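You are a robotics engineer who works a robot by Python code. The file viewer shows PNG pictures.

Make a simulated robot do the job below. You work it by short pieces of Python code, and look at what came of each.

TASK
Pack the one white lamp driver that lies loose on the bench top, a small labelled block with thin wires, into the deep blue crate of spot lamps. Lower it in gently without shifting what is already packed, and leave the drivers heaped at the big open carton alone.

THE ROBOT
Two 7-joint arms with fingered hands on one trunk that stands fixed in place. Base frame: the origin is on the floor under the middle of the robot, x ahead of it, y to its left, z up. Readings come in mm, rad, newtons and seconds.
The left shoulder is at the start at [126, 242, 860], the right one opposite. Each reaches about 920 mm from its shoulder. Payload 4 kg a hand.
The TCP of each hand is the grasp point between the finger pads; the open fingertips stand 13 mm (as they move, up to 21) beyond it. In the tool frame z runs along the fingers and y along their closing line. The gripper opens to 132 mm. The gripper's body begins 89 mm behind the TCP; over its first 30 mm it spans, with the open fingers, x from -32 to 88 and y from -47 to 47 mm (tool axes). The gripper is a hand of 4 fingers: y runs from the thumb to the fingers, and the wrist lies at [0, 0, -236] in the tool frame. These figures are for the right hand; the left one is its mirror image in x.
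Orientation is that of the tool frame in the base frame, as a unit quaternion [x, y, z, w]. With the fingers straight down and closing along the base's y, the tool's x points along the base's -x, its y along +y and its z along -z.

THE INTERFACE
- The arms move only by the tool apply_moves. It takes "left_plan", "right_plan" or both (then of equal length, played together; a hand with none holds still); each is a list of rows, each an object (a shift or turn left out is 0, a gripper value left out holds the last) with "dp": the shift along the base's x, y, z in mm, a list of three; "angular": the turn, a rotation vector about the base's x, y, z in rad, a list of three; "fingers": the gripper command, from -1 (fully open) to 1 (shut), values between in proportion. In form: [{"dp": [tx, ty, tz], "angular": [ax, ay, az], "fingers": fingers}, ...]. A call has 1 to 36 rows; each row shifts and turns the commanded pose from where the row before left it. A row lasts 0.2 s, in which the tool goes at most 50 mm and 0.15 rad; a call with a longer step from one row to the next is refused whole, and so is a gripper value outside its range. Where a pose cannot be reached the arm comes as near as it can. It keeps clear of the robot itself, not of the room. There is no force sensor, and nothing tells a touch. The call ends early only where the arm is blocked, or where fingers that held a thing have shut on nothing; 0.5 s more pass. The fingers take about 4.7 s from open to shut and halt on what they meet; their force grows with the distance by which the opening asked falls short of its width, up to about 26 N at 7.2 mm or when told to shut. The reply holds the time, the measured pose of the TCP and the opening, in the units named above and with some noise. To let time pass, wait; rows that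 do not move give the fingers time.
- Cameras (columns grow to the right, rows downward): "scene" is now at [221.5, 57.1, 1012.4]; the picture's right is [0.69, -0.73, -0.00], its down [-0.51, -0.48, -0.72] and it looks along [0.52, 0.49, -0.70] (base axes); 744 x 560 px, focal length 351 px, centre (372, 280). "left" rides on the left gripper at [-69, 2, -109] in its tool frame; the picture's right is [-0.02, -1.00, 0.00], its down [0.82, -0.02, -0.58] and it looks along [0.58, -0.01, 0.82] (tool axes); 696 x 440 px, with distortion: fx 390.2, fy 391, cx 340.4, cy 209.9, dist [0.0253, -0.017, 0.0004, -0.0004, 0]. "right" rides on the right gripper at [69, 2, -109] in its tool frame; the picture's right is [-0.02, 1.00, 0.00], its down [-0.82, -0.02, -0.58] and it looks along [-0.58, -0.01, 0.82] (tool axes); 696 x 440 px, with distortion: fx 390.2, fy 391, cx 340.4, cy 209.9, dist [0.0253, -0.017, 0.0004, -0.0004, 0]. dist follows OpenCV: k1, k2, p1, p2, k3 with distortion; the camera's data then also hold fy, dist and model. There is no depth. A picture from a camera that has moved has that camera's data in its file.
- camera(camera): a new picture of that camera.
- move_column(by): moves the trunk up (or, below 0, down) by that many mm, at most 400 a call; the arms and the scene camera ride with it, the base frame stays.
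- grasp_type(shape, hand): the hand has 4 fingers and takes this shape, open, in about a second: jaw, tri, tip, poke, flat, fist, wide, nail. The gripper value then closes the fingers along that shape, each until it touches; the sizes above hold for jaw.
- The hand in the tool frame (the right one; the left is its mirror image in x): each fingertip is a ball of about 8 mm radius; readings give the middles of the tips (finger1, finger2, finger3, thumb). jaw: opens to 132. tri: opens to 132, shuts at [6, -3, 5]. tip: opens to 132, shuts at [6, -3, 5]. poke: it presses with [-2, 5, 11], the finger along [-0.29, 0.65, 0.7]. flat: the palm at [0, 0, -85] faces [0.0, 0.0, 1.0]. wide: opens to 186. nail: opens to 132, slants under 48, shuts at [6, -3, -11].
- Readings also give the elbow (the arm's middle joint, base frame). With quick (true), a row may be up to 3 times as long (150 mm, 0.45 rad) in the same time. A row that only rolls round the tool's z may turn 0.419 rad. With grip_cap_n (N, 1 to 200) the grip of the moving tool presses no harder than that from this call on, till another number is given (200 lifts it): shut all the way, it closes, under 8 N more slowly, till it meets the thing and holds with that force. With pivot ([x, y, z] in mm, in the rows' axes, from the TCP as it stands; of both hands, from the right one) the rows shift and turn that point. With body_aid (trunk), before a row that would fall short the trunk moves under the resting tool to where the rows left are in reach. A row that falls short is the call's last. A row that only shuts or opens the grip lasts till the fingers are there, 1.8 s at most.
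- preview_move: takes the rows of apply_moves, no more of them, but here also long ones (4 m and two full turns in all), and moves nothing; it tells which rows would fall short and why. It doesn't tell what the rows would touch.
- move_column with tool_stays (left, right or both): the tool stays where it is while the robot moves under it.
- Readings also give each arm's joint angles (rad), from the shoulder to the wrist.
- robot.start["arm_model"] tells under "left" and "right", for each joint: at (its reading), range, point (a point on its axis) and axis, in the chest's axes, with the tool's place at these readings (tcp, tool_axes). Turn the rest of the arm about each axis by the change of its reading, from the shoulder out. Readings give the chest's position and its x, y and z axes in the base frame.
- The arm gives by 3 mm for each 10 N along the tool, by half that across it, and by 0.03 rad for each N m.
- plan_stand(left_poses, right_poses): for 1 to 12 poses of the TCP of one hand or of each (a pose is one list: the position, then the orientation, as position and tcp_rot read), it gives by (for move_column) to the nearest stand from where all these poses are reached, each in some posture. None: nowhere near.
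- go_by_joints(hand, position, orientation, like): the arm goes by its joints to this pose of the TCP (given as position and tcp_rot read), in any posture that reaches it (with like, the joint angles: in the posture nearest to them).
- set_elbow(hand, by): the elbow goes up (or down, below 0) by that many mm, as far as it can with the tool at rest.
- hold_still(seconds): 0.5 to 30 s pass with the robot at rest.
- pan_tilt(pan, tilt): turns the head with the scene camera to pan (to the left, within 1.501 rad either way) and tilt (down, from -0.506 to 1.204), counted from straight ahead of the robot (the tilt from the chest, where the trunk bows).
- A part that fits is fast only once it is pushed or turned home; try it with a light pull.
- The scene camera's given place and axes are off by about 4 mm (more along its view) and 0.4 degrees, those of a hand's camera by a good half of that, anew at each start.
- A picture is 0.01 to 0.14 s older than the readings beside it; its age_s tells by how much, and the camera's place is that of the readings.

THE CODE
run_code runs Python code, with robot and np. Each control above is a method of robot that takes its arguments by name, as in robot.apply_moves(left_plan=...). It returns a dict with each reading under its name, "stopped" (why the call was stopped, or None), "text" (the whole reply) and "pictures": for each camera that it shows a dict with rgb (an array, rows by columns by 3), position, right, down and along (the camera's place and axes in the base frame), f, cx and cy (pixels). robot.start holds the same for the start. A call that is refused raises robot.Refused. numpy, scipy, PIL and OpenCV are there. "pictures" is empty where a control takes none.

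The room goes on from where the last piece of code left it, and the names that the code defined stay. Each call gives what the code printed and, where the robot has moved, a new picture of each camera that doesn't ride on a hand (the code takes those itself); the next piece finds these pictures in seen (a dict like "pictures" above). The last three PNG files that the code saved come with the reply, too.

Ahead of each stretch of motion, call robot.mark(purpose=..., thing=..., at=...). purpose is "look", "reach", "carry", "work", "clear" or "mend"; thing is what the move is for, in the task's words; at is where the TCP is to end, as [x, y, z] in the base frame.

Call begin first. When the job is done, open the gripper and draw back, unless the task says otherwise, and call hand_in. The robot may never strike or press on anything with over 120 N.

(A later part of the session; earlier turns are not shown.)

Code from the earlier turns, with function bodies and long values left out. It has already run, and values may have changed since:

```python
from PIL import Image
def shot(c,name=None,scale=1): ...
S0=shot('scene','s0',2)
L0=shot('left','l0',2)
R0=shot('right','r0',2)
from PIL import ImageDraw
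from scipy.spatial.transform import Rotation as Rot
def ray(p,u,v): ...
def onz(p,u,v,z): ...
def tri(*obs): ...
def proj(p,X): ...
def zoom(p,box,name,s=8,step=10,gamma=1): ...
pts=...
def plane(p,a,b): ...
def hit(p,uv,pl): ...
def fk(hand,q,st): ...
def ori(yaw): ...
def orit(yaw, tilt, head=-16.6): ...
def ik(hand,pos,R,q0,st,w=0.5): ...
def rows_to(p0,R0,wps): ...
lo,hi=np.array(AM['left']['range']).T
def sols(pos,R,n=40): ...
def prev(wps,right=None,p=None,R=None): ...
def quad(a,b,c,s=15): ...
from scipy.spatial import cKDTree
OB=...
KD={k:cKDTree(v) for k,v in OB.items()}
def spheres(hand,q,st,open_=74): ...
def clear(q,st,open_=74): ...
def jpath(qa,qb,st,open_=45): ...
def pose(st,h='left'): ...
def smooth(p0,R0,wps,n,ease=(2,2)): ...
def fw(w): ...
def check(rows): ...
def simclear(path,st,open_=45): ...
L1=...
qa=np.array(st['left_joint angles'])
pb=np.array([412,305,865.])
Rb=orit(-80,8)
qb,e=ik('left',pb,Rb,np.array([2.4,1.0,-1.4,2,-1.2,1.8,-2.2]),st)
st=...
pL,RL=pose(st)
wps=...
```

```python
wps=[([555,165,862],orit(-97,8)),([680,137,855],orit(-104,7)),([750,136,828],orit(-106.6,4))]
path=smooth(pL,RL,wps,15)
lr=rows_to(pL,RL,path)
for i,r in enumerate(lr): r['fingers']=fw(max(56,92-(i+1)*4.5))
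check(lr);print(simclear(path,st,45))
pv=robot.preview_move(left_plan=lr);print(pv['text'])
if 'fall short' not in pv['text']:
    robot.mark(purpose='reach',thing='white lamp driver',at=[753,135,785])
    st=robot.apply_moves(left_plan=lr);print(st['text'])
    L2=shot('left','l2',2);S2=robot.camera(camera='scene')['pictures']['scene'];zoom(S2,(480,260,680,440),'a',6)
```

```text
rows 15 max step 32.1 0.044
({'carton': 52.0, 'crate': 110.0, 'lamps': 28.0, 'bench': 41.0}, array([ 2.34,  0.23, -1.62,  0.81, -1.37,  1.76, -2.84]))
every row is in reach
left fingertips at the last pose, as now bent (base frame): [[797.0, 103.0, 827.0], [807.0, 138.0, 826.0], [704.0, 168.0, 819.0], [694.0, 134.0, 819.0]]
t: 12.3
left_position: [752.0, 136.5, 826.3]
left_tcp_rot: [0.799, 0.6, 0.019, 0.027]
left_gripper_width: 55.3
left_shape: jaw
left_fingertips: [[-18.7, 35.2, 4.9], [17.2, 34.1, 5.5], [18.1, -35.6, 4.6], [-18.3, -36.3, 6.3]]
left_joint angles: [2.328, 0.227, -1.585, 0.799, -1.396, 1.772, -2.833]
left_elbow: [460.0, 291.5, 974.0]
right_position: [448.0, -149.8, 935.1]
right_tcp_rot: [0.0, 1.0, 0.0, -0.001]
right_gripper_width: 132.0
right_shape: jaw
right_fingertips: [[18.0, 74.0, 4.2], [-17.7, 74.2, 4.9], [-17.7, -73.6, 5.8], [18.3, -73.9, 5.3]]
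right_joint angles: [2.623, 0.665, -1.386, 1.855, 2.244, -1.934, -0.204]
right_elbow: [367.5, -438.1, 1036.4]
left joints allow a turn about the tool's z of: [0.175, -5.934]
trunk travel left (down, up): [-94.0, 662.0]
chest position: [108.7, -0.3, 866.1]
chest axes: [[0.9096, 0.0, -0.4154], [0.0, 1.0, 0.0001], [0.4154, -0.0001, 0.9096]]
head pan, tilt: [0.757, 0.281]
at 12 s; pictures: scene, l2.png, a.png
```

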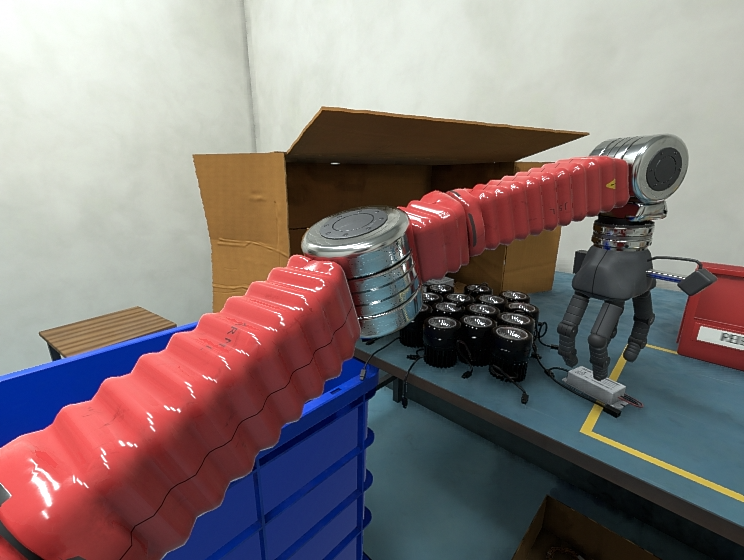

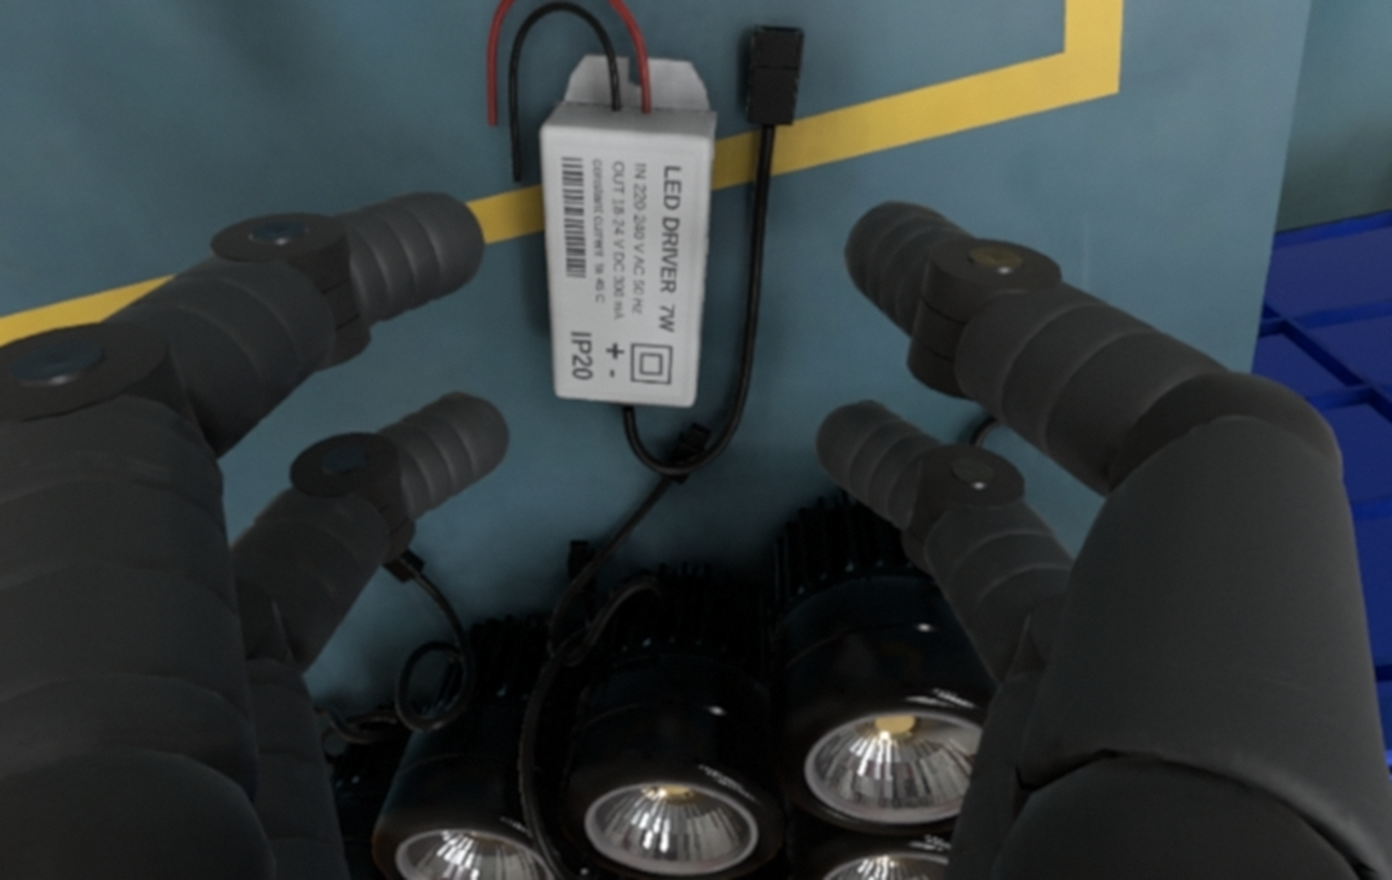

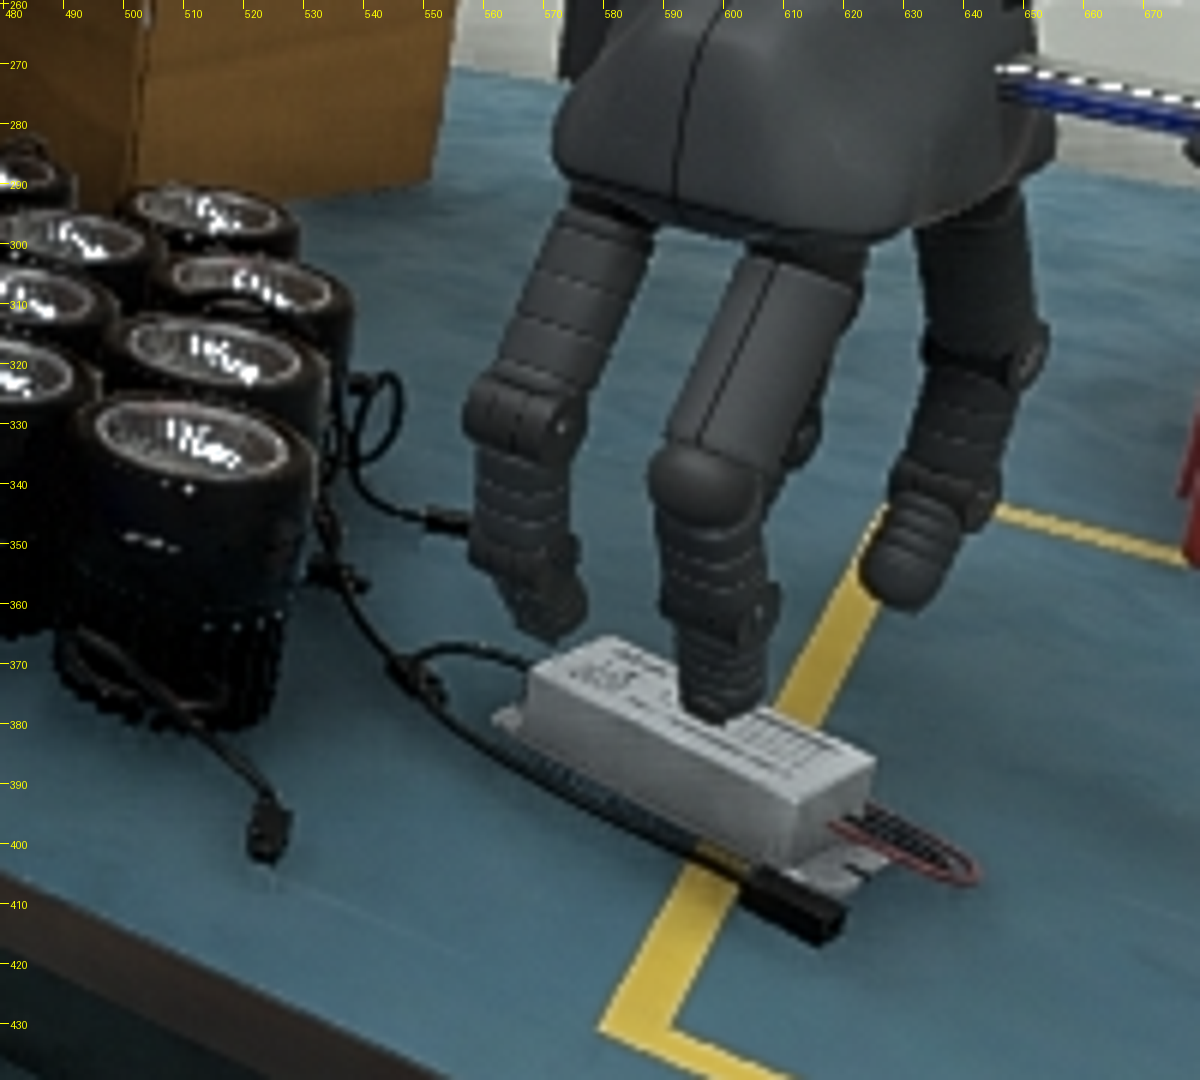

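```python
l2={'top near right':(356.5,67.5),'top far right':(270,62),'top far left':(278,198),'top near left':(347.5,202.5),'tape corner':(559.5,46)}
C={}
for k,c in l2.items():
    a,b=pts[k];C[k]=tri((S0,*a),(R0,*b),(L2,*c),(L2,*c),(L2,*c))[0];print(k,tri((S0,*a),(R0,*b),(L2,*c)),tri((R0,*b),(L2,*c)))
print('plug root',tri((R0,388.5,301.5),(L2,384,62)),'plug top end',tri((R0,372,301.5),(L2,389,19)))
print('flange',tri((R0,371.5,315),(L2,316,29)))
cen=np.mean([C[k] for k in list(l2)[:4]],0);ax=(C['top far left']+C['top near left']-C['top far right']-C['top near right'])/2
print(cen,ax,np.linalg.norm(ax),np.degrees(np.arctan2(ax[0],ax[1])),np.linalg.norm(C['top near right']-C['top far right']))
pL,RL=pose(st)
for t in st['left_fingertips']: X=pL+RL.apply(t);print(X,proj(L2,X)*2,proj(S2,X))
for uv in[(383,90),(378,150),(370,200),(340,234)]:
    print(uv,[(z,proj(S2,onz(L2,*uv,z)).round(1)) for z in (770,775,780)],RL.inv().apply(onz(L2,*uv,775)-cen))
```

```text
top near right (array([739.1, 111.5, 787.4]), [1.8, 2.2, 2.9]) (array([739.9, 111.4, 784.6]), [2.2, 2.2])
top far right (array([769.5, 101.6, 788.2]), [2.0, 2.1, 2.8]) (array([771.1, 101.5, 784.7]), [2.0, 2.0])
top far left (array([788.4, 160.2, 787.4]), [2.9, 1.6, 3.2]) (array([790.4, 160.7, 783.5]), [1.7, 1.7])
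top near left (array([757.7, 169.7, 786.4]), [2.9, 1.1, 2.8]) (array([758.5, 169.7, 783.6]), [1.3, 1.3])
tape corner (array([661.1, 128. , 765.6]), [2.1, 1.3, 2.6]) (array([661. , 127.5, 763.9]), [1.6, 1.6])
plug root (array([729.9, 116.2, 766.8]), [1.8, 1.8]) plug top end (array([724.8,  98.8, 771.4]), [0.6, 0.6])
flange (array([754. ,  97.7, 765.2]), [2.1, 2.1])
[764.   134.8  786.65] [18.7 58.6 -1.3] 61.525116822319 17.69853976746265 32.045748547974355
[780.823 108.651 823.771] [448.751 265.511] [626.941 356.567]
[789.819 143.42  823.027] [484.448 446.028] [598.937 346.78 ]
[723.223 163.691 819.324] [861.619 460.179] [569.552 361.004]
[712.507 128.896 817.656] [900.171 274.492] [596.986 374.654]
(383, 90) [(770, array([598. , 401.7])), (775, array([600., 399.])), (780, array([602.1, 396.3]))] [-20.323 -28.059   9.862]
(378, 150) [(770, array([577.2, 391.2])), (775, array([579.7, 388.9])), (780, array([582.1, 386.6]))] [  6.79  -28.196   9.797]
(370, 200) [(770, array([559.1, 381.3])), (775, array([561.8, 379.3])), (780, array([564.6, 377.3]))] [ 33.983 -26.453   9.857]
(340, 234) [(770, array([550.6, 371.4])), (775, array([553.4, 369.8])), (780, array([556.2, 368.1]))] [ 56.437 -12.236  10.751]
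at 12 s; pictures: none, as the robot has not moved
```

```python
im=Image.fromarray((255*(L2['rgb']/255.)**.6).astype(np.uint8)).resize((696*4,440*4),Image.BICUBIC);d=ImageDraw.Draw(im)
for t in st['left_fingertips']:
    X=pL+RL.apply(t);c=(proj(L2,X)+.5)*4;r=4*390*8/((X-L2['position'])@L2['along']);d.ellipse([c[0]-r,c[1]-r,c[0]+r,c[1]+r],outline='red')
im.crop((700,300,2000,1100)).save('a.png')
im=Image.fromarray((255*(S2['rgb']/255.)**.6).astype(np.uint8)).crop((550,330,650,420)).resize((1200,1080),Image.BICUBIC);d=ImageDraw.Draw(im)
for t in st['left_fingertips']:
    X=pL+RL.apply(t);c=(proj(S2,X)+.5-[550,330])*12;r=12*351*8/((X-S2['position'])@S2['along']);d.ellipse([c[0]-r*1.2,c[1]-r,c[0]+r*1.2,c[1]+r],outline='red')
for k in list(l2)[:4]:
    c=(proj(S2,C[k])+.5-[550,330])*12;d.ellipse([c[0]-4,c[1]-4,c[0]+4,c[1]+4],fill='red')
im.save('b.png')
```

```text
at 12 s; pictures: a.png, b.png
```

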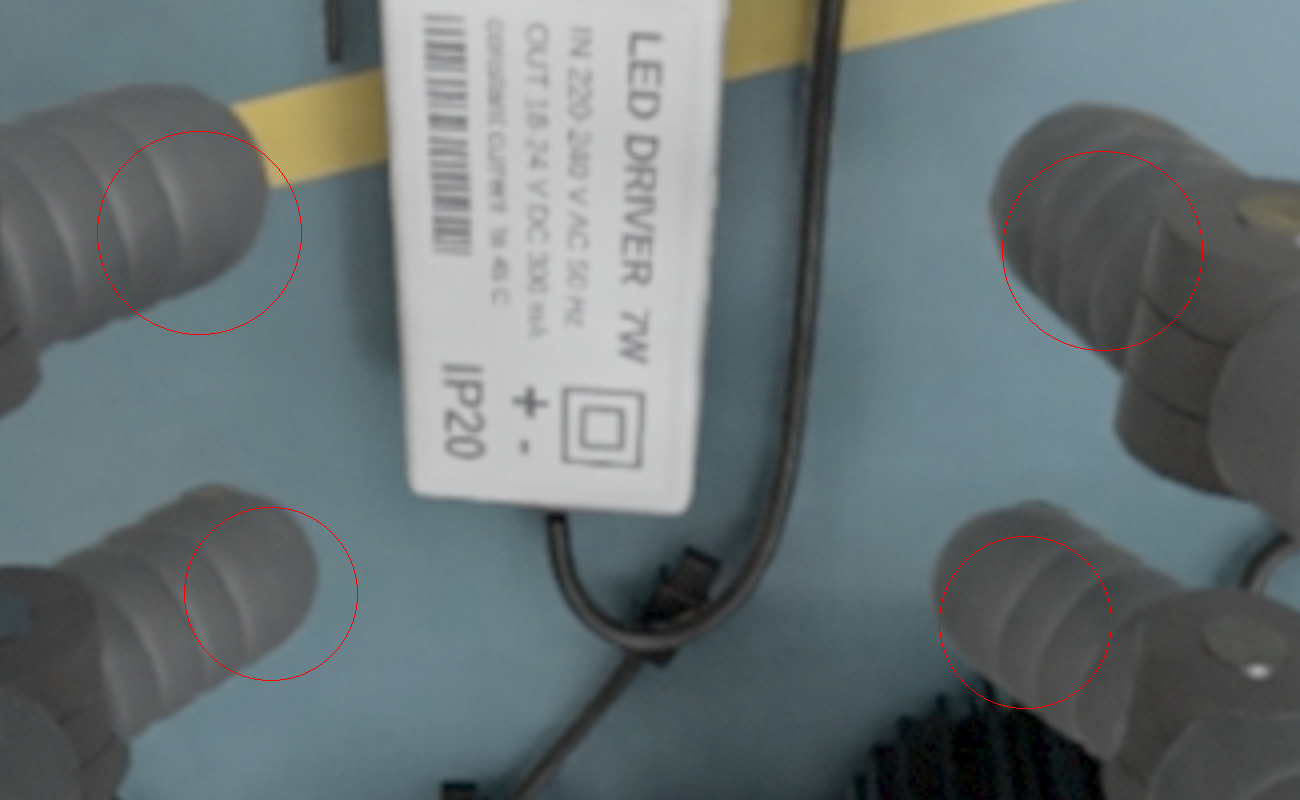

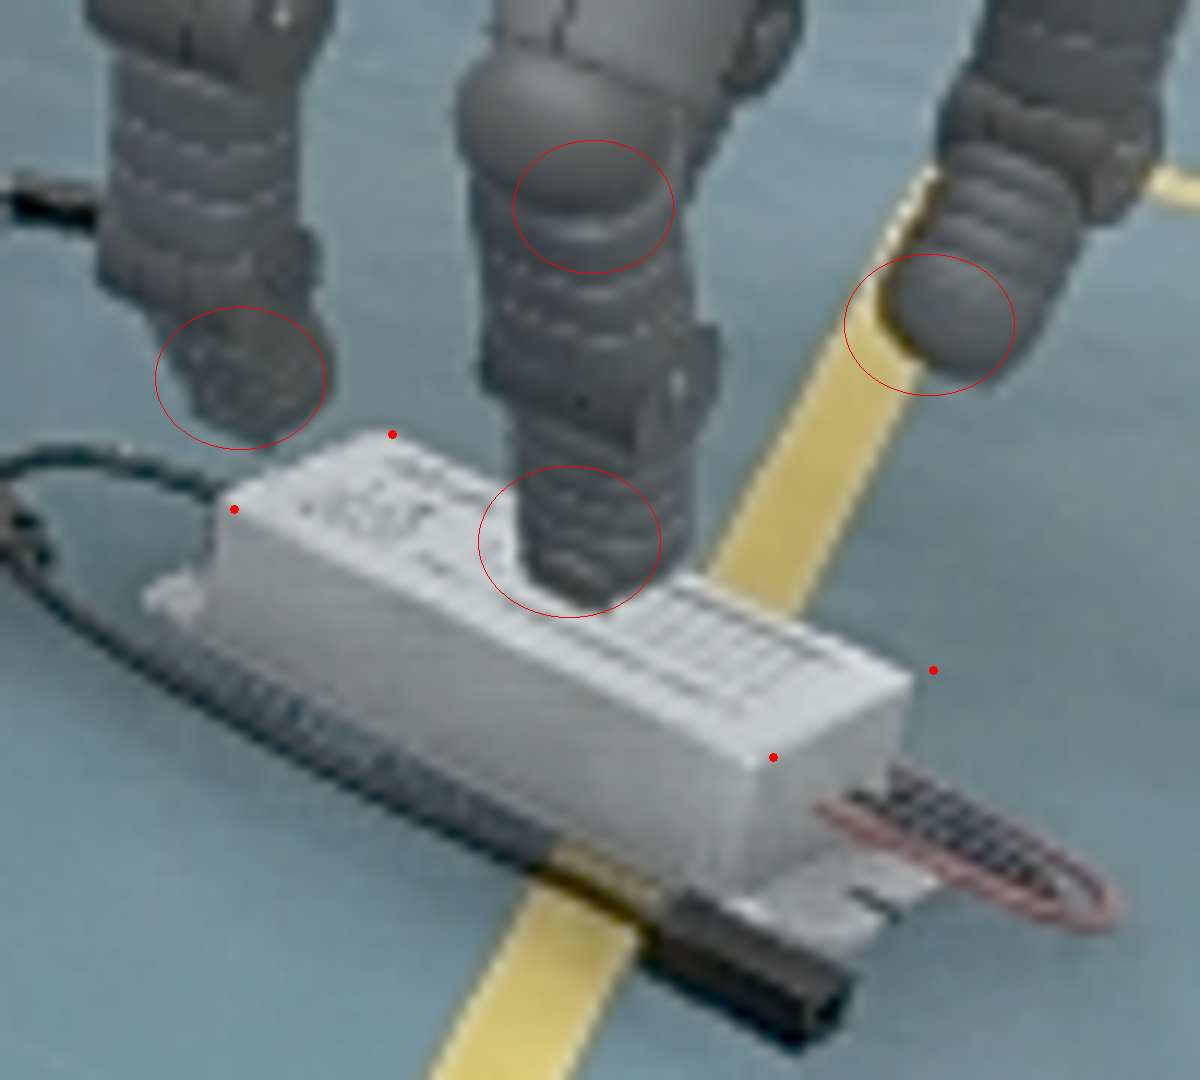

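```python
def corrL(p):
    p=dict(p);p['position']=p['position']+1.95*p['right']+2.9*p['down'];return p
L2c=corrL(L2)
s2={'top near right':(755,768),'top far right':(912,678),'top far left':(375,428),'top near left':(220,500)}
C={}
for k,c in s2.items():
    uv=np.array(c)/12-.5+[550,330]-[2.2,-1.4]
    C[k],e=tri((S2,*uv),(L2c,*l2[k]),(L2c,*l2[k]));print(k,C[k],e)
print('tape',tri((S2,579-2.2,431+1.4),(L2c,559.5,46)))
print('plug root',tri((S2,603-2.2,407.3+1.4),(L2c,384,62)))
cen=np.mean(list(C.values()),0);ax=(C['top far left']+C['top near left']-C['top far right']-C['top near right'])/2
print(cen,ax,np.linalg.norm(ax),np.degrees(np.arctan2(ax[0],ax[1])),np.linalg.norm(C['top near right']-C['top far right']))
for h in (18,20,22,24): print(h,(proj(S2,C['top near right']-[0,0,h])-proj(S2,C['top near right']))*12+[755,768],(proj(S2,C['top near left']-[0,0,h])-proj(S2,C['top near left']))*12+[220,500])
```

```text
top near right [738.7 113.3 782.1] [0.5, 0.3, 0.3]
top far right [770.7 103.5 782.4] [0.9, 0.5, 0.5]
top far left [789.4 163.4 782.6] [0.7, 0.3, 0.3]
top near left [757.2 172.7 782.9] [0.4, 0.2, 0.2]
tape (array([658.3, 130. , 762.2]), [0.3, 0.3])
plug root (array([728.5, 119. , 763.4]), [0.6, 0.6])
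[764.    138.225 782.5  ] [18.6  59.65  0.5 ] 62.484658117013 17.318467779375112 33.46834325149663
18 [724.576 908.844] [197.787 629.346]
20 [721.236 924.308] [195.346 643.565]
22 [717.904 939.735] [192.909 657.753]
24 [714.579 955.126] [190.478 671.911]
at 12 s; pictures: none, as the robot has not moved
```

```python
Rg=orit(-107.3,3);pg=np.array([763.7,138,779.5])
path=smooth(pL,RL,[([762,137.8,803],Rg),(pg,Rg)],6)
lr=rows_to(pL,RL,path);check(lr);print(simclear(path,st,36))
pv=robot.preview_move(left_plan=lr);print(pv['text'])
if 'fall short' not in pv['text']:
    robot.mark(purpose='reach',thing='white lamp driver',at=pg.tolist())
    st=robot.apply_moves(left_plan=lr+[{'fingers':1}],grip_cap_n=14);print(st['text'])
    L3=shot('left','l3',2);S3=robot.camera(camera='scene')['pictures']['scene'];zoom(S3,(480,260,680,440),'a',6)
```

```text
rows 6 max step 10.4 0.01
({'carton': 110.0, 'crate': 164.0, 'lamps': 25.0, 'bench': -5.0}, array([ 2.26,  0.22, -1.61,  0.78, -1.42,  1.71, -2.88]))
every row is in reach
left fingertips at the last pose, as now bent (base frame): [[790.0, 110.0, 778.0], [801.0, 144.0, 778.0], [733.0, 166.0, 774.0], [723.0, 131.0, 773.0]]
t: 15.5
left_position: [761.9, 137.2, 781.1]
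left_tcp_rot: [0.805, 0.593, 0.017, 0.023]
left_gripper_width: 27.8
left_shape: jaw
left_fingertips: [[-17.4, 23.7, 5.5], [17.9, 22.9, 4.6], [17.9, -21.3, 3.7], [-17.7, -19.5, 5.5]]
left_joint angles: [2.26, 0.232, -1.6, 0.81, -1.424, 1.712, -2.855]
left_elbow: [467.3, 296.4, 951.4]
right_position: [448.1, -149.9, 935.0]
right_tcp_rot: [0.0, 1.0, 0.0, -0.001]
right_gripper_width: 132.0
right_shape: jaw
right_fingertips: [[18.0, 74.0, 4.2], [-17.7, 74.2, 4.9], [-17.7, -73.6, 5.8], [18.3, -73.9, 5.3]]
right_joint angles: [2.623, 0.665, -1.386, 1.855, 2.244, -1.934, -0.204]
right_elbow: [367.5, -438.1, 1036.4]
left joints allow a turn about the tool's z of: [0.0, -5.934]
trunk travel left (down, up): [-94.0, 662.0]
chest position: [108.7, -0.2, 866.0]
chest axes: [[0.9096, 0.0, -0.4155], [0.0, 1.0, 0.0], [0.4155, 0.0, 0.9096]]
head pan, tilt: [0.757, 0.281]
at 16 s; pictures: scene, l3.png, a.png
```

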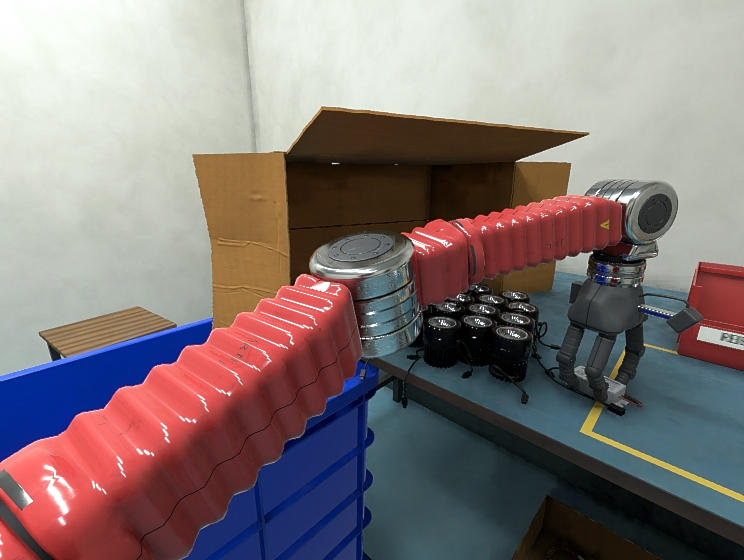

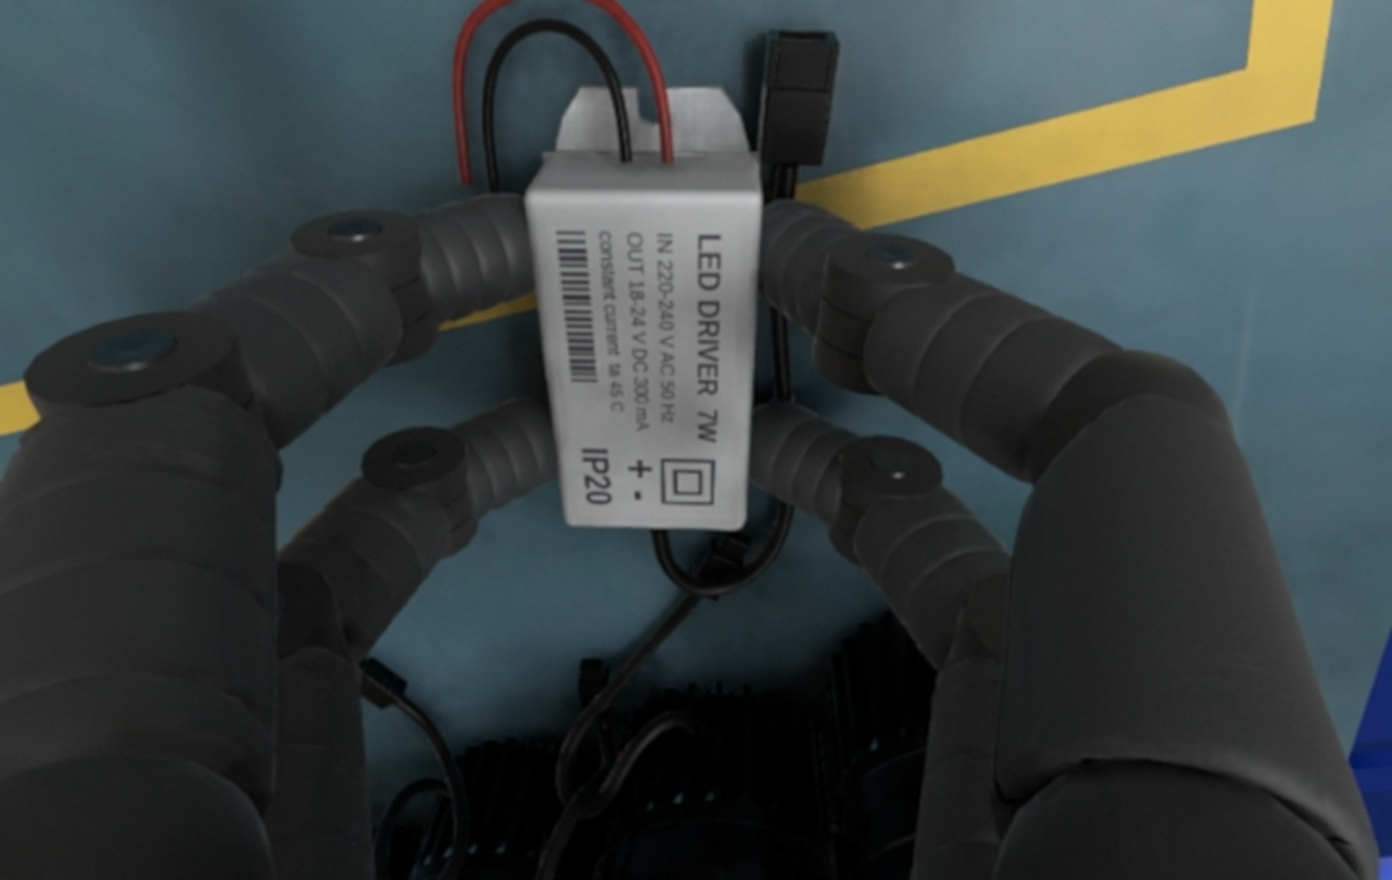

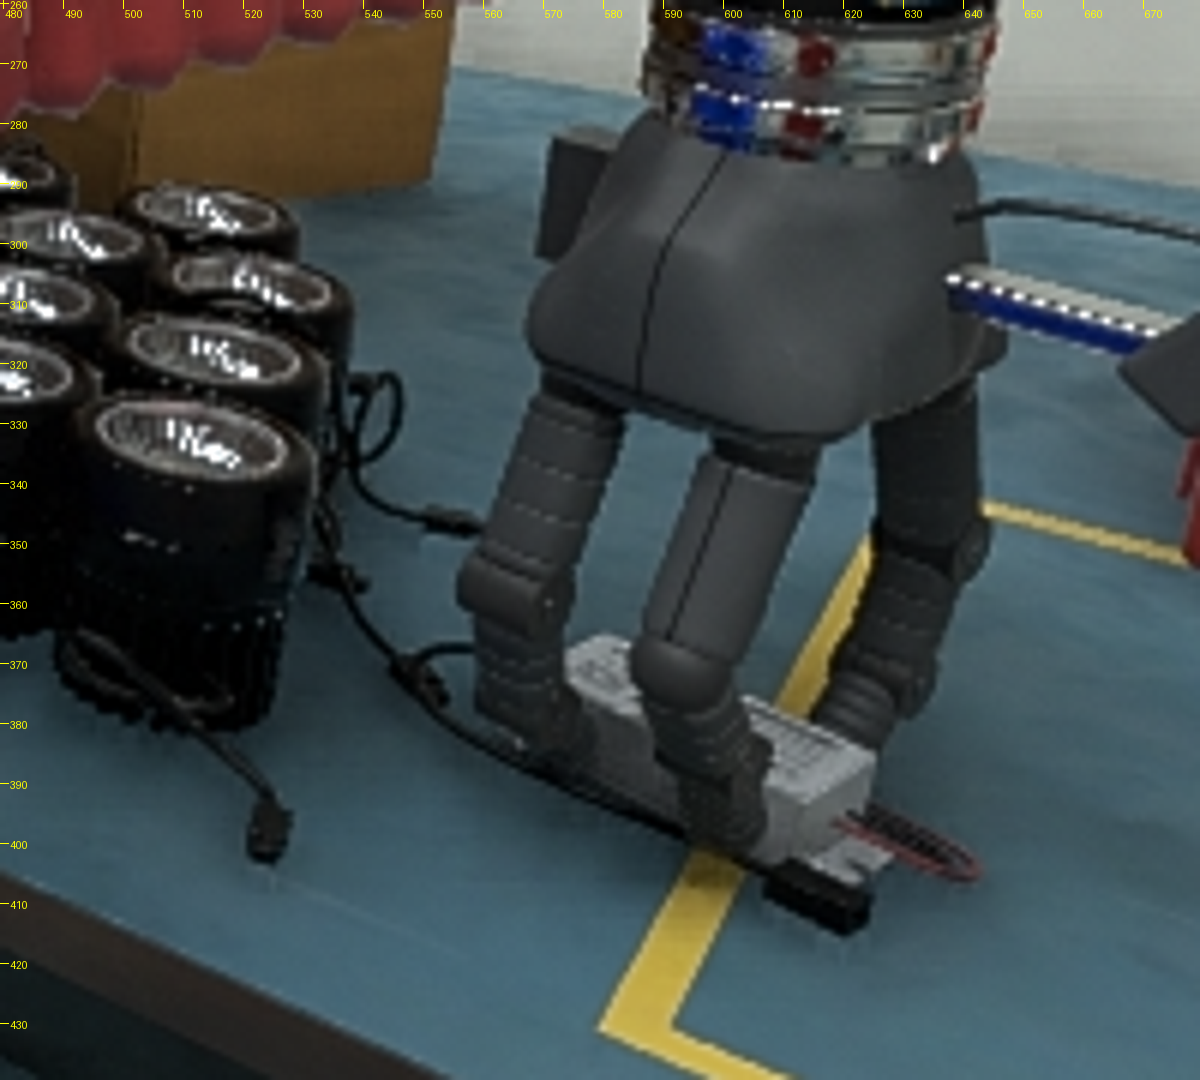

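```python
from scipy.optimize import minimize
def arm_caps(q,st):
    P,T,A=fk('left',q,st)
    ua=-A[2]/np.linalg.norm(A[2]);fa=-A[4]/np.linalg.norm(A[4])
    S=[np.r_[P[1]+ua*t,50] for t in np.linspace(0,320,22)]
    S+=[np.r_[P[3]+A[3]*s,56] for s in(-18,18)]
    S+=[np.r_[P[5]-fa*t,42] for t in np.linspace(0,290,20)]
    S+=[np.r_[P[5]+A[5]*s,50] for s in(-15,15)]
    S+=[np.r_[P[7]-T[:,2]*t,r] for t,r in((190,40),(160,40),(125,52),(105,55),(70,48),(35,48),(5,40))]
    S+=[np.r_[P[7]+T@np.array([-72,0,-112]),24]]
    return np.array(S),P,T
OB['crate']=np.vstack([quad([22,448,738],[610,448,738],[22,455,230],8),quad([22,430,738],[610,430,738],[22,440,230],8),quad([22,864,738],[610,864,738],[22,857,230]),quad([22,448,738],[22,864,738],[28,448,230]),quad([610,448,738],[610,864,738],[604,448,230])]);KD['crate']=cKDTree(OB['crate'])
def cl2(q,st,keys=('crate','carton')):
    S,P,T=arm_caps(q,st);return {k:float((KD[k].query(S[:,:3])[0]-S[:,3]).min().round()) for k in keys}
def lean(yaw,lx,ly): # fingers lean toward +x by lx, +y by ly (deg)
    return Rot.from_rotvec(np.radians([ly,-lx,0]))*ori(yaw)
def best(tgt,R,st,seeds):
    out=[]
    for sd in seeds:
        q,e=ik('left',np.array(tgt,float),R,np.array(sd,float),st,0.1)
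        if e<1:
            S,P,T=arm_caps(q,st)
            if P[3][2]>720: out.append((cl2(q,st),q.round(2),P[3].round()))
    out.sort(key=lambda o:-min(o[0].values()));return out
seedsA=[[j1,2.3,j3,1,-1.5,.5,-2] for j1 in(-1.1,-.6) for j3 in(-.5,.2)]
seedsB=[[j1,.8,-2.5,1,-1.5,.5,-2] for j1 in(.6,1.2,1.8)]
seedsC=[[j1,.8,2.5,1,-1.5,-.5,-2] for j1 in(1.6,2.2)]
for tgt in([438,606,245],[380,620,260],[330,680,290],[230,690,280],[300,560,300],[160,725,370]):
    for lx,ly in((0,0),(0,-15),(15,-15)):
        print(tgt,lx,ly)
        for nm,sd in(('A',seedsA),('B',seedsB),('C',seedsC)):
            o=best(tgt,lean(-40,lx,ly),st,sd)
            if o:print('     ',nm,*o[0])
```

```text
[438, 606, 245] 0 0
      B {'crate': 23.0, 'carton': 166.0} [ 1.53  1.11 -2.26  1.11 -1.12  0.5  -2.45] [278. 548. 761.]
      C {'crate': -36.0, 'carton': 134.0} [ 1.68  0.41  2.57  1.11 -1.67 -0.68 -0.76] [419. 398. 734.]
[438, 606, 245] 0 -15
[438, 606, 245] 15 -15
[380, 620, 260] 0 0
      B {'crate': 45.0, 'carton': 187.0} [ 1.62  1.25 -2.38  1.28 -1.2   0.42 -2.41] [241. 571. 789.]
      C {'crate': -39.0, 'carton': 121.0} [ 1.72  0.47  2.57  1.28 -1.54 -0.68 -1.02] [415. 417. 751.]
[380, 620, 260] 0 -15
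      B {'crate': 16.0, 'carton': 208.0} [ 1.14  1.24 -1.75  0.99 -0.78  0.76 -3.  ] [215. 567. 748.]
      C {'crate': -47.0, 'carton': 133.0} [ 1.59  0.59  2.57  0.98 -1.73 -1.02 -0.8 ] [378. 452. 722.]
[380, 620, 260] 15 -15
[330, 680, 290] 0 0
      B {'crate': 58.0, 'carton': 206.0} [ 1.63  1.4  -2.36  1.26 -1.06  0.48 -2.7 ] [193. 587. 810.]
      C {'crate': -30.0, 'carton': 111.0} [ 1.77  0.65  2.57  1.26 -1.66 -0.71 -1.09] [384. 471. 773.]
[330, 680, 290] 0 -15
      C {'crate': -24.0, 'carton': 143.0} [ 1.57  0.74  2.57  0.91 -1.8  -1.1  -0.84] [342. 494. 733.]
[330, 680, 290] 15 -15
      C {'crate': -28.0, 'carton': 160.0} [ 1.52  0.77  2.57  1.01 -1.44 -1.2  -1.15] [330. 500. 725.]
[230, 690, 280] 0 0
      A {'crate': 37.0, 'carton': 291.0} [-0.42  1.46 -0.29  1.33 -1.24  0.46 -2.76] [109. 593. 805.]
      B {'crate': 66.0, 'carton': 268.0} [ 1.52  1.51 -2.43  1.33 -0.85  0.32 -2.97] [152. 594. 820.]
      C {'crate': -22.0, 'carton': 146.0} [ 1.64  0.74  2.57  1.33 -1.44 -0.79 -1.38] [352. 493. 748.]
[230, 690, 280] 0 -15
[230, 690, 280] 15 -15
[300, 560, 300] 0 0
      A {'crate': 37.0, 'carton': 135.0} [-1.01  2.27 -0.29  1.74 -1.14 -0.21 -2.03] [348. 519. 858.]
      B {'crate': 37.0, 'carton': 255.0} [ 1.23  1.54 -1.89  1.74 -1.92  0.52 -1.86] [148. 595. 825.]
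      C {'crate': -36.0, 'carton': 117.0} [ 1.88  0.45  2.57  1.74 -1.18 -0.68 -1.57] [432. 411. 797.]
[300, 560, 300] 0 -15
      A {'crate': 67.0, 'carton': 229.0} [-1.1   1.7   0.31  1.54 -0.8   0.44 -2.87] [182. 592. 833.]
      B {'crate': 67.0, 'carton': 240.0} [ 1.71  1.5  -2.43  1.54 -0.96  0.49 -2.76] [162. 594. 824.]
      C {'crate': -17.0, 'carton': 108.0} [ 1.84  0.58  2.57  1.53 -1.61 -0.88 -1.24] [405. 450. 787.]
[300, 560, 300] 15 -15
      A {'crate': -9.0, 'carton': 306.0} [-0.67  1.29  0.15  1.59 -1.16  0.45 -2.88] [ 57. 583. 790.]
      C {'crate': -41.0, 'carton': 126.0} [ 1.75  0.62  2.57  1.59 -1.29 -1.12 -1.56] [389. 461. 765.]
[160, 725, 370] 0 0
      A {'crate': 34.0, 'carton': 298.0} [ 1.49  1.87 -2.19  1.47 -1.09  0.52 -3.  ] [ 48. 588. 882.]
      B {'crate': 34.0, 'carton': 298.0} [ 1.49  1.87 -2.19  1.47 -1.09  0.52 -3.  ] [ 48. 588. 882.]
      C {'crate': 75.0, 'carton': 164.0} [ 2.03  0.99  2.38  1.47 -1.71 -0.75 -1.52] [304. 549. 843.]
[160, 725, 370] 0 -15
      C {'crate': 19.0, 'carton': 174.0} [ 1.66  0.96  2.41  1.15 -1.77 -1.21 -1.24] [292. 544. 776.]
[160, 725, 370] 15 -15
      A {'crate': 14.0, 'carton': 241.0} [-1.15  1.83 -0.54  1.13 -2.09 -1.05 -1.34] [200. 588. 832.]
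      B {'crate': 12.0, 'carton': 320.0} [ 0.97  1.67 -2.12  1.13 -2.81 -0.83 -1.01] [108. 597. 858.]
      C {'crate': 15.0, 'carton': 211.0} [ 1.65  1.13  2.56  1.13 -1.71 -1.27 -1.42] [245. 569. 790.]
at 16 s; pictures: none, as the robot has not moved
```

```python
def dls(q,p,R,st,it=12):
    q=q.copy()
    for _ in range(it):
        P,T,A=fk('left',q,st)
        e=np.r_[(p-P[7])/1000,.3*(R*Rot.from_matrix(T).inv()).as_rotvec()]
        if np.linalg.norm(e)<2e-4:break
        J=np.array([np.r_[np.cross(A[i],P[7]-P[i])/1000,.3*A[i]] for i in range(7)]).T
        free=np.ones(7,bool)
        for k in range(3):
            Jf=J*free;dq=Jf.T@np.linalg.solve(Jf@Jf.T+1e-5*np.eye(6),e)
            bad=((q+dq>hi)&(q>hi-1e-3))|((q+dq<lo)&(q<lo+1e-3))
            if not (bad&free).any():break
            free&=~bad
        q=np.clip(q+dq,lo,hi)
    return q,np.linalg.norm(e)*1000
def sim(path,st,every=3):
    q=np.array(st['left_joint angles'])
    for i,(p,R) in enumerate(path):
        q,e=dls(q,p,R,st)
        if i%every==every-1 or i==len(path)-1:
            P=fk('left',q,st)[0];print(p.round(),q.round(2),round(e),'elb',P[3].round(),'wr',P[5].round(),list(cl2(q,st,('crate','carton','lamps')).values()))
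pL,RL=pose(st)
carry=[([757,135,820],orit(-107,5)),([715,122,878],orit(-104,12)),([570,160,890],lean(-95,17,0)),([455,320,885],lean(-85,22,3)),([420,500,872],lean(-75,24,3))]
down=[([415,560,800],lean(-65,16,0)),([405,570,650],lean(-55,4,0)),([410,580,480],lean(-45,0,0)),([438,606,245],lean(-40,0,0))]
sim(smooth(pL,RL,carry+down,60),st)
print(prev(carry+down)[0])
```

```text
[754. 133. 831.] [ 2.33  0.25 -1.58  0.84 -1.41  1.74 -2.82] 0 elb [457. 298. 973.] wr [ 729.  141. 1066.] [173.0, 103.0, 37.0]
[711. 122. 879.] [ 2.41  0.38 -1.53  1.16 -1.39  1.71 -2.57] 0 elb [437. 344. 998.] wr [ 663.  136. 1110.] [169.0, 82.0, 53.0]
[647. 133. 887.] [ 2.47  0.53 -1.51  1.5  -1.37  1.72 -2.31] 0 elb [ 412.  394. 1006.] wr [ 589.  141. 1116.] [161.0, 63.0, 47.0]
[580. 155. 890.] [ 2.52  0.67 -1.49  1.8  -1.33  1.74 -2.08] 0 elb [ 381.  438. 1010.] wr [ 512.  157. 1116.] [153.0, 60.0, 76.0]
[531. 191. 889.] [ 2.57  0.81 -1.47  2.   -1.3   1.77 -1.96] 0 elb [ 348.  477. 1006.] wr [ 456.  188. 1114.] [144.0, 75.0, 109.0]
[489. 247. 888.] [ 2.61  1.01 -1.44  2.16 -1.26  1.81 -1.94] 0 elb [299. 525. 987.] wr [ 407.  241. 1110.] [128.0, 99.0, 130.0]
[458. 311. 885.] [ 2.65  1.21 -1.41  2.24 -1.26  1.87 -2.  ] 0 elb [245. 563. 955.] wr [ 371.  299. 1105.] [110.0, 94.0, 138.0]
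[440. 375. 883.] [ 2.66  1.4  -1.4   2.25 -1.28  1.92 -2.12] 0 elb [193. 586. 918.] wr [ 350.  363. 1101.] [90.0, 90.0, 134.0]
[427. 445. 879.] [ 2.66  1.57 -1.39  2.19 -1.35  1.96 -2.3 ] 0 elb [146. 596. 882.] wr [ 334.  433. 1095.] [71.0, 116.0, 138.0]
[420. 504. 871.] [ 2.66  1.68 -1.39  2.1  -1.42  1.97 -2.45] 0 elb [116. 597. 858.] wr [ 325.  492. 1087.] [57.0, 101.0, 158.0]
[416. 553. 821.] [ 2.59  1.77 -1.47  2.   -1.48  1.94 -2.5 ] 0 elb [ 93. 595. 840.] wr [ 344.  549. 1046.] [48.0, 84.0, 182.0]
[412. 564. 760.] [ 2.52  1.82 -1.58  2.   -1.52  1.86 -2.47] 0 elb [ 76. 592. 830.] wr [360. 563. 990.] [39.0, 80.0, 170.0]
[406. 568. 692.] [ 2.44  1.85 -1.71  2.02 -1.58  1.76 -2.41] 0 elb [ 65. 590. 826.] wr [377. 567. 926.] [30.0, 82.0, 162.0]
[405. 572. 624.] [ 2.36  1.85 -1.85  1.99 -1.64  1.62 -2.35] 0 elb [ 66. 590. 827.] wr [391. 571. 860.] [29.0, 81.0, 160.0]
[407. 575. 558.] [ 2.3   1.82 -2.    1.94 -1.69  1.44 -2.29] 0 elb [ 74. 592. 830.] wr [399. 575. 794.] [33.0, 71.0, 182.0]
[409. 579. 492.] [ 2.24  1.73 -2.15  1.85 -1.71  1.24 -2.22] 0 elb [ 99. 595. 835.] wr [408. 579. 728.] [51.0, 69.0, 191.0]
[414. 585. 426.] [ 2.16  1.61 -2.31  1.73 -1.68  1.   -2.18] 0 elb [139. 596. 840.] wr [414. 585. 662.] [60.0, 101.0, 213.0]
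[421. 591. 360.] [ 2.02  1.42 -2.42  1.56 -1.56  0.74 -2.18] 0 elb [198. 589. 838.] wr [421. 591. 597.] [67.0, 147.0, 247.0]
[430. 599. 295.] [ 1.79  1.23 -2.42  1.34 -1.31  0.54 -2.29] 0 elb [256. 568. 808.] wr [430. 599. 531.] [56.0, 154.0, 279.0]
[438. 606. 245.] [ 1.56  1.1  -2.31  1.11 -1.08  0.49 -2.47] 0 elb [282. 546. 763.] wr [438. 606. 481.] [25.0, 163.0, 267.0]
every row is in reach
at 16 s; pictures: scene
```

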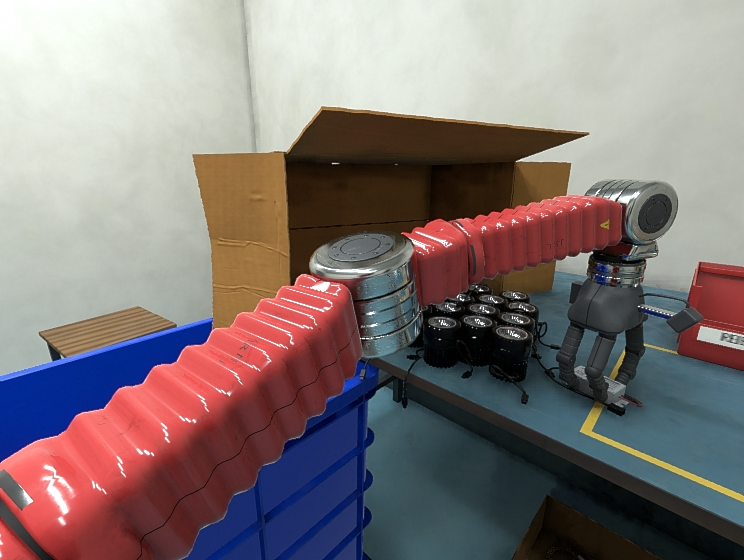

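```python
path=smooth(pL,RL,[([759,136,820],orit(-107,4.5)),([715,122,878],orit(-104,12)),([565,155,890],lean(-95,17,0))],14,ease=(3,2))
lr=rows_to(pL,RL,path);check(lr)
pv=robot.preview_move(left_plan=lr);print(pv['text'])
if 'fall short' not in pv['text']:
    robot.mark(purpose='carry',thing='white lamp driver',at=[435,605,250])
    st=robot.apply_moves(left_plan=lr);print(st['text'])
    L4=shot('left','l4',2);S4=robot.camera(camera='scene')['pictures']['scene'];zoom(S4,(400,260,640,520),'a',4,20)
```

```text
rows 14 max step 25.7 0.042
every row is in reach
left fingertips at the last pose, as now bent (base frame): [[588.0, 135.0, 892.0], [590.0, 171.0, 892.0], [548.0, 175.0, 880.0], [547.0, 139.0, 879.0]]
t: 18.8
left_position: [564.1, 154.8, 889.4]
left_tcp_rot: [0.732, 0.666, 0.108, 0.098]
left_gripper_width: 27.7
left_shape: jaw
left_fingertips: [[-17.4, 23.7, 5.5], [17.9, 22.9, 4.6], [17.9, -21.3, 3.7], [-17.7, -19.5, 5.5]]
left_joint angles: [2.566, 0.686, -1.517, 1.852, -1.302, 1.728, -2.044]
left_elbow: [371.6, 444.0, 1018.9]
right_position: [449.0, -150.0, 933.8]
right_tcp_rot: [0.0, 1.0, 0.0, -0.002]
right_gripper_width: 132.0
right_shape: jaw
right_fingertips: [[18.0, 74.0, 4.2], [-17.7, 74.2, 4.9], [-17.7, -73.6, 5.8], [18.3, -73.9, 5.3]]
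right_joint angles: [2.621, 0.665, -1.386, 1.855, 2.244, -1.934, -0.204]
right_elbow: [367.5, -438.1, 1036.4]
left joints allow a turn about the tool's z of: [0.873, -5.061]
trunk travel left (down, up): [-94.0, 662.0]
chest position: [108.6, -0.2, 866.3]
chest axes: [[0.9098, 0.0, -0.415], [0.0, 1.0, 0.0001], [0.415, -0.0001, 0.9098]]
head pan, tilt: [0.757, 0.281]
at 20 s; pictures: scene, l4.png, a.png
```

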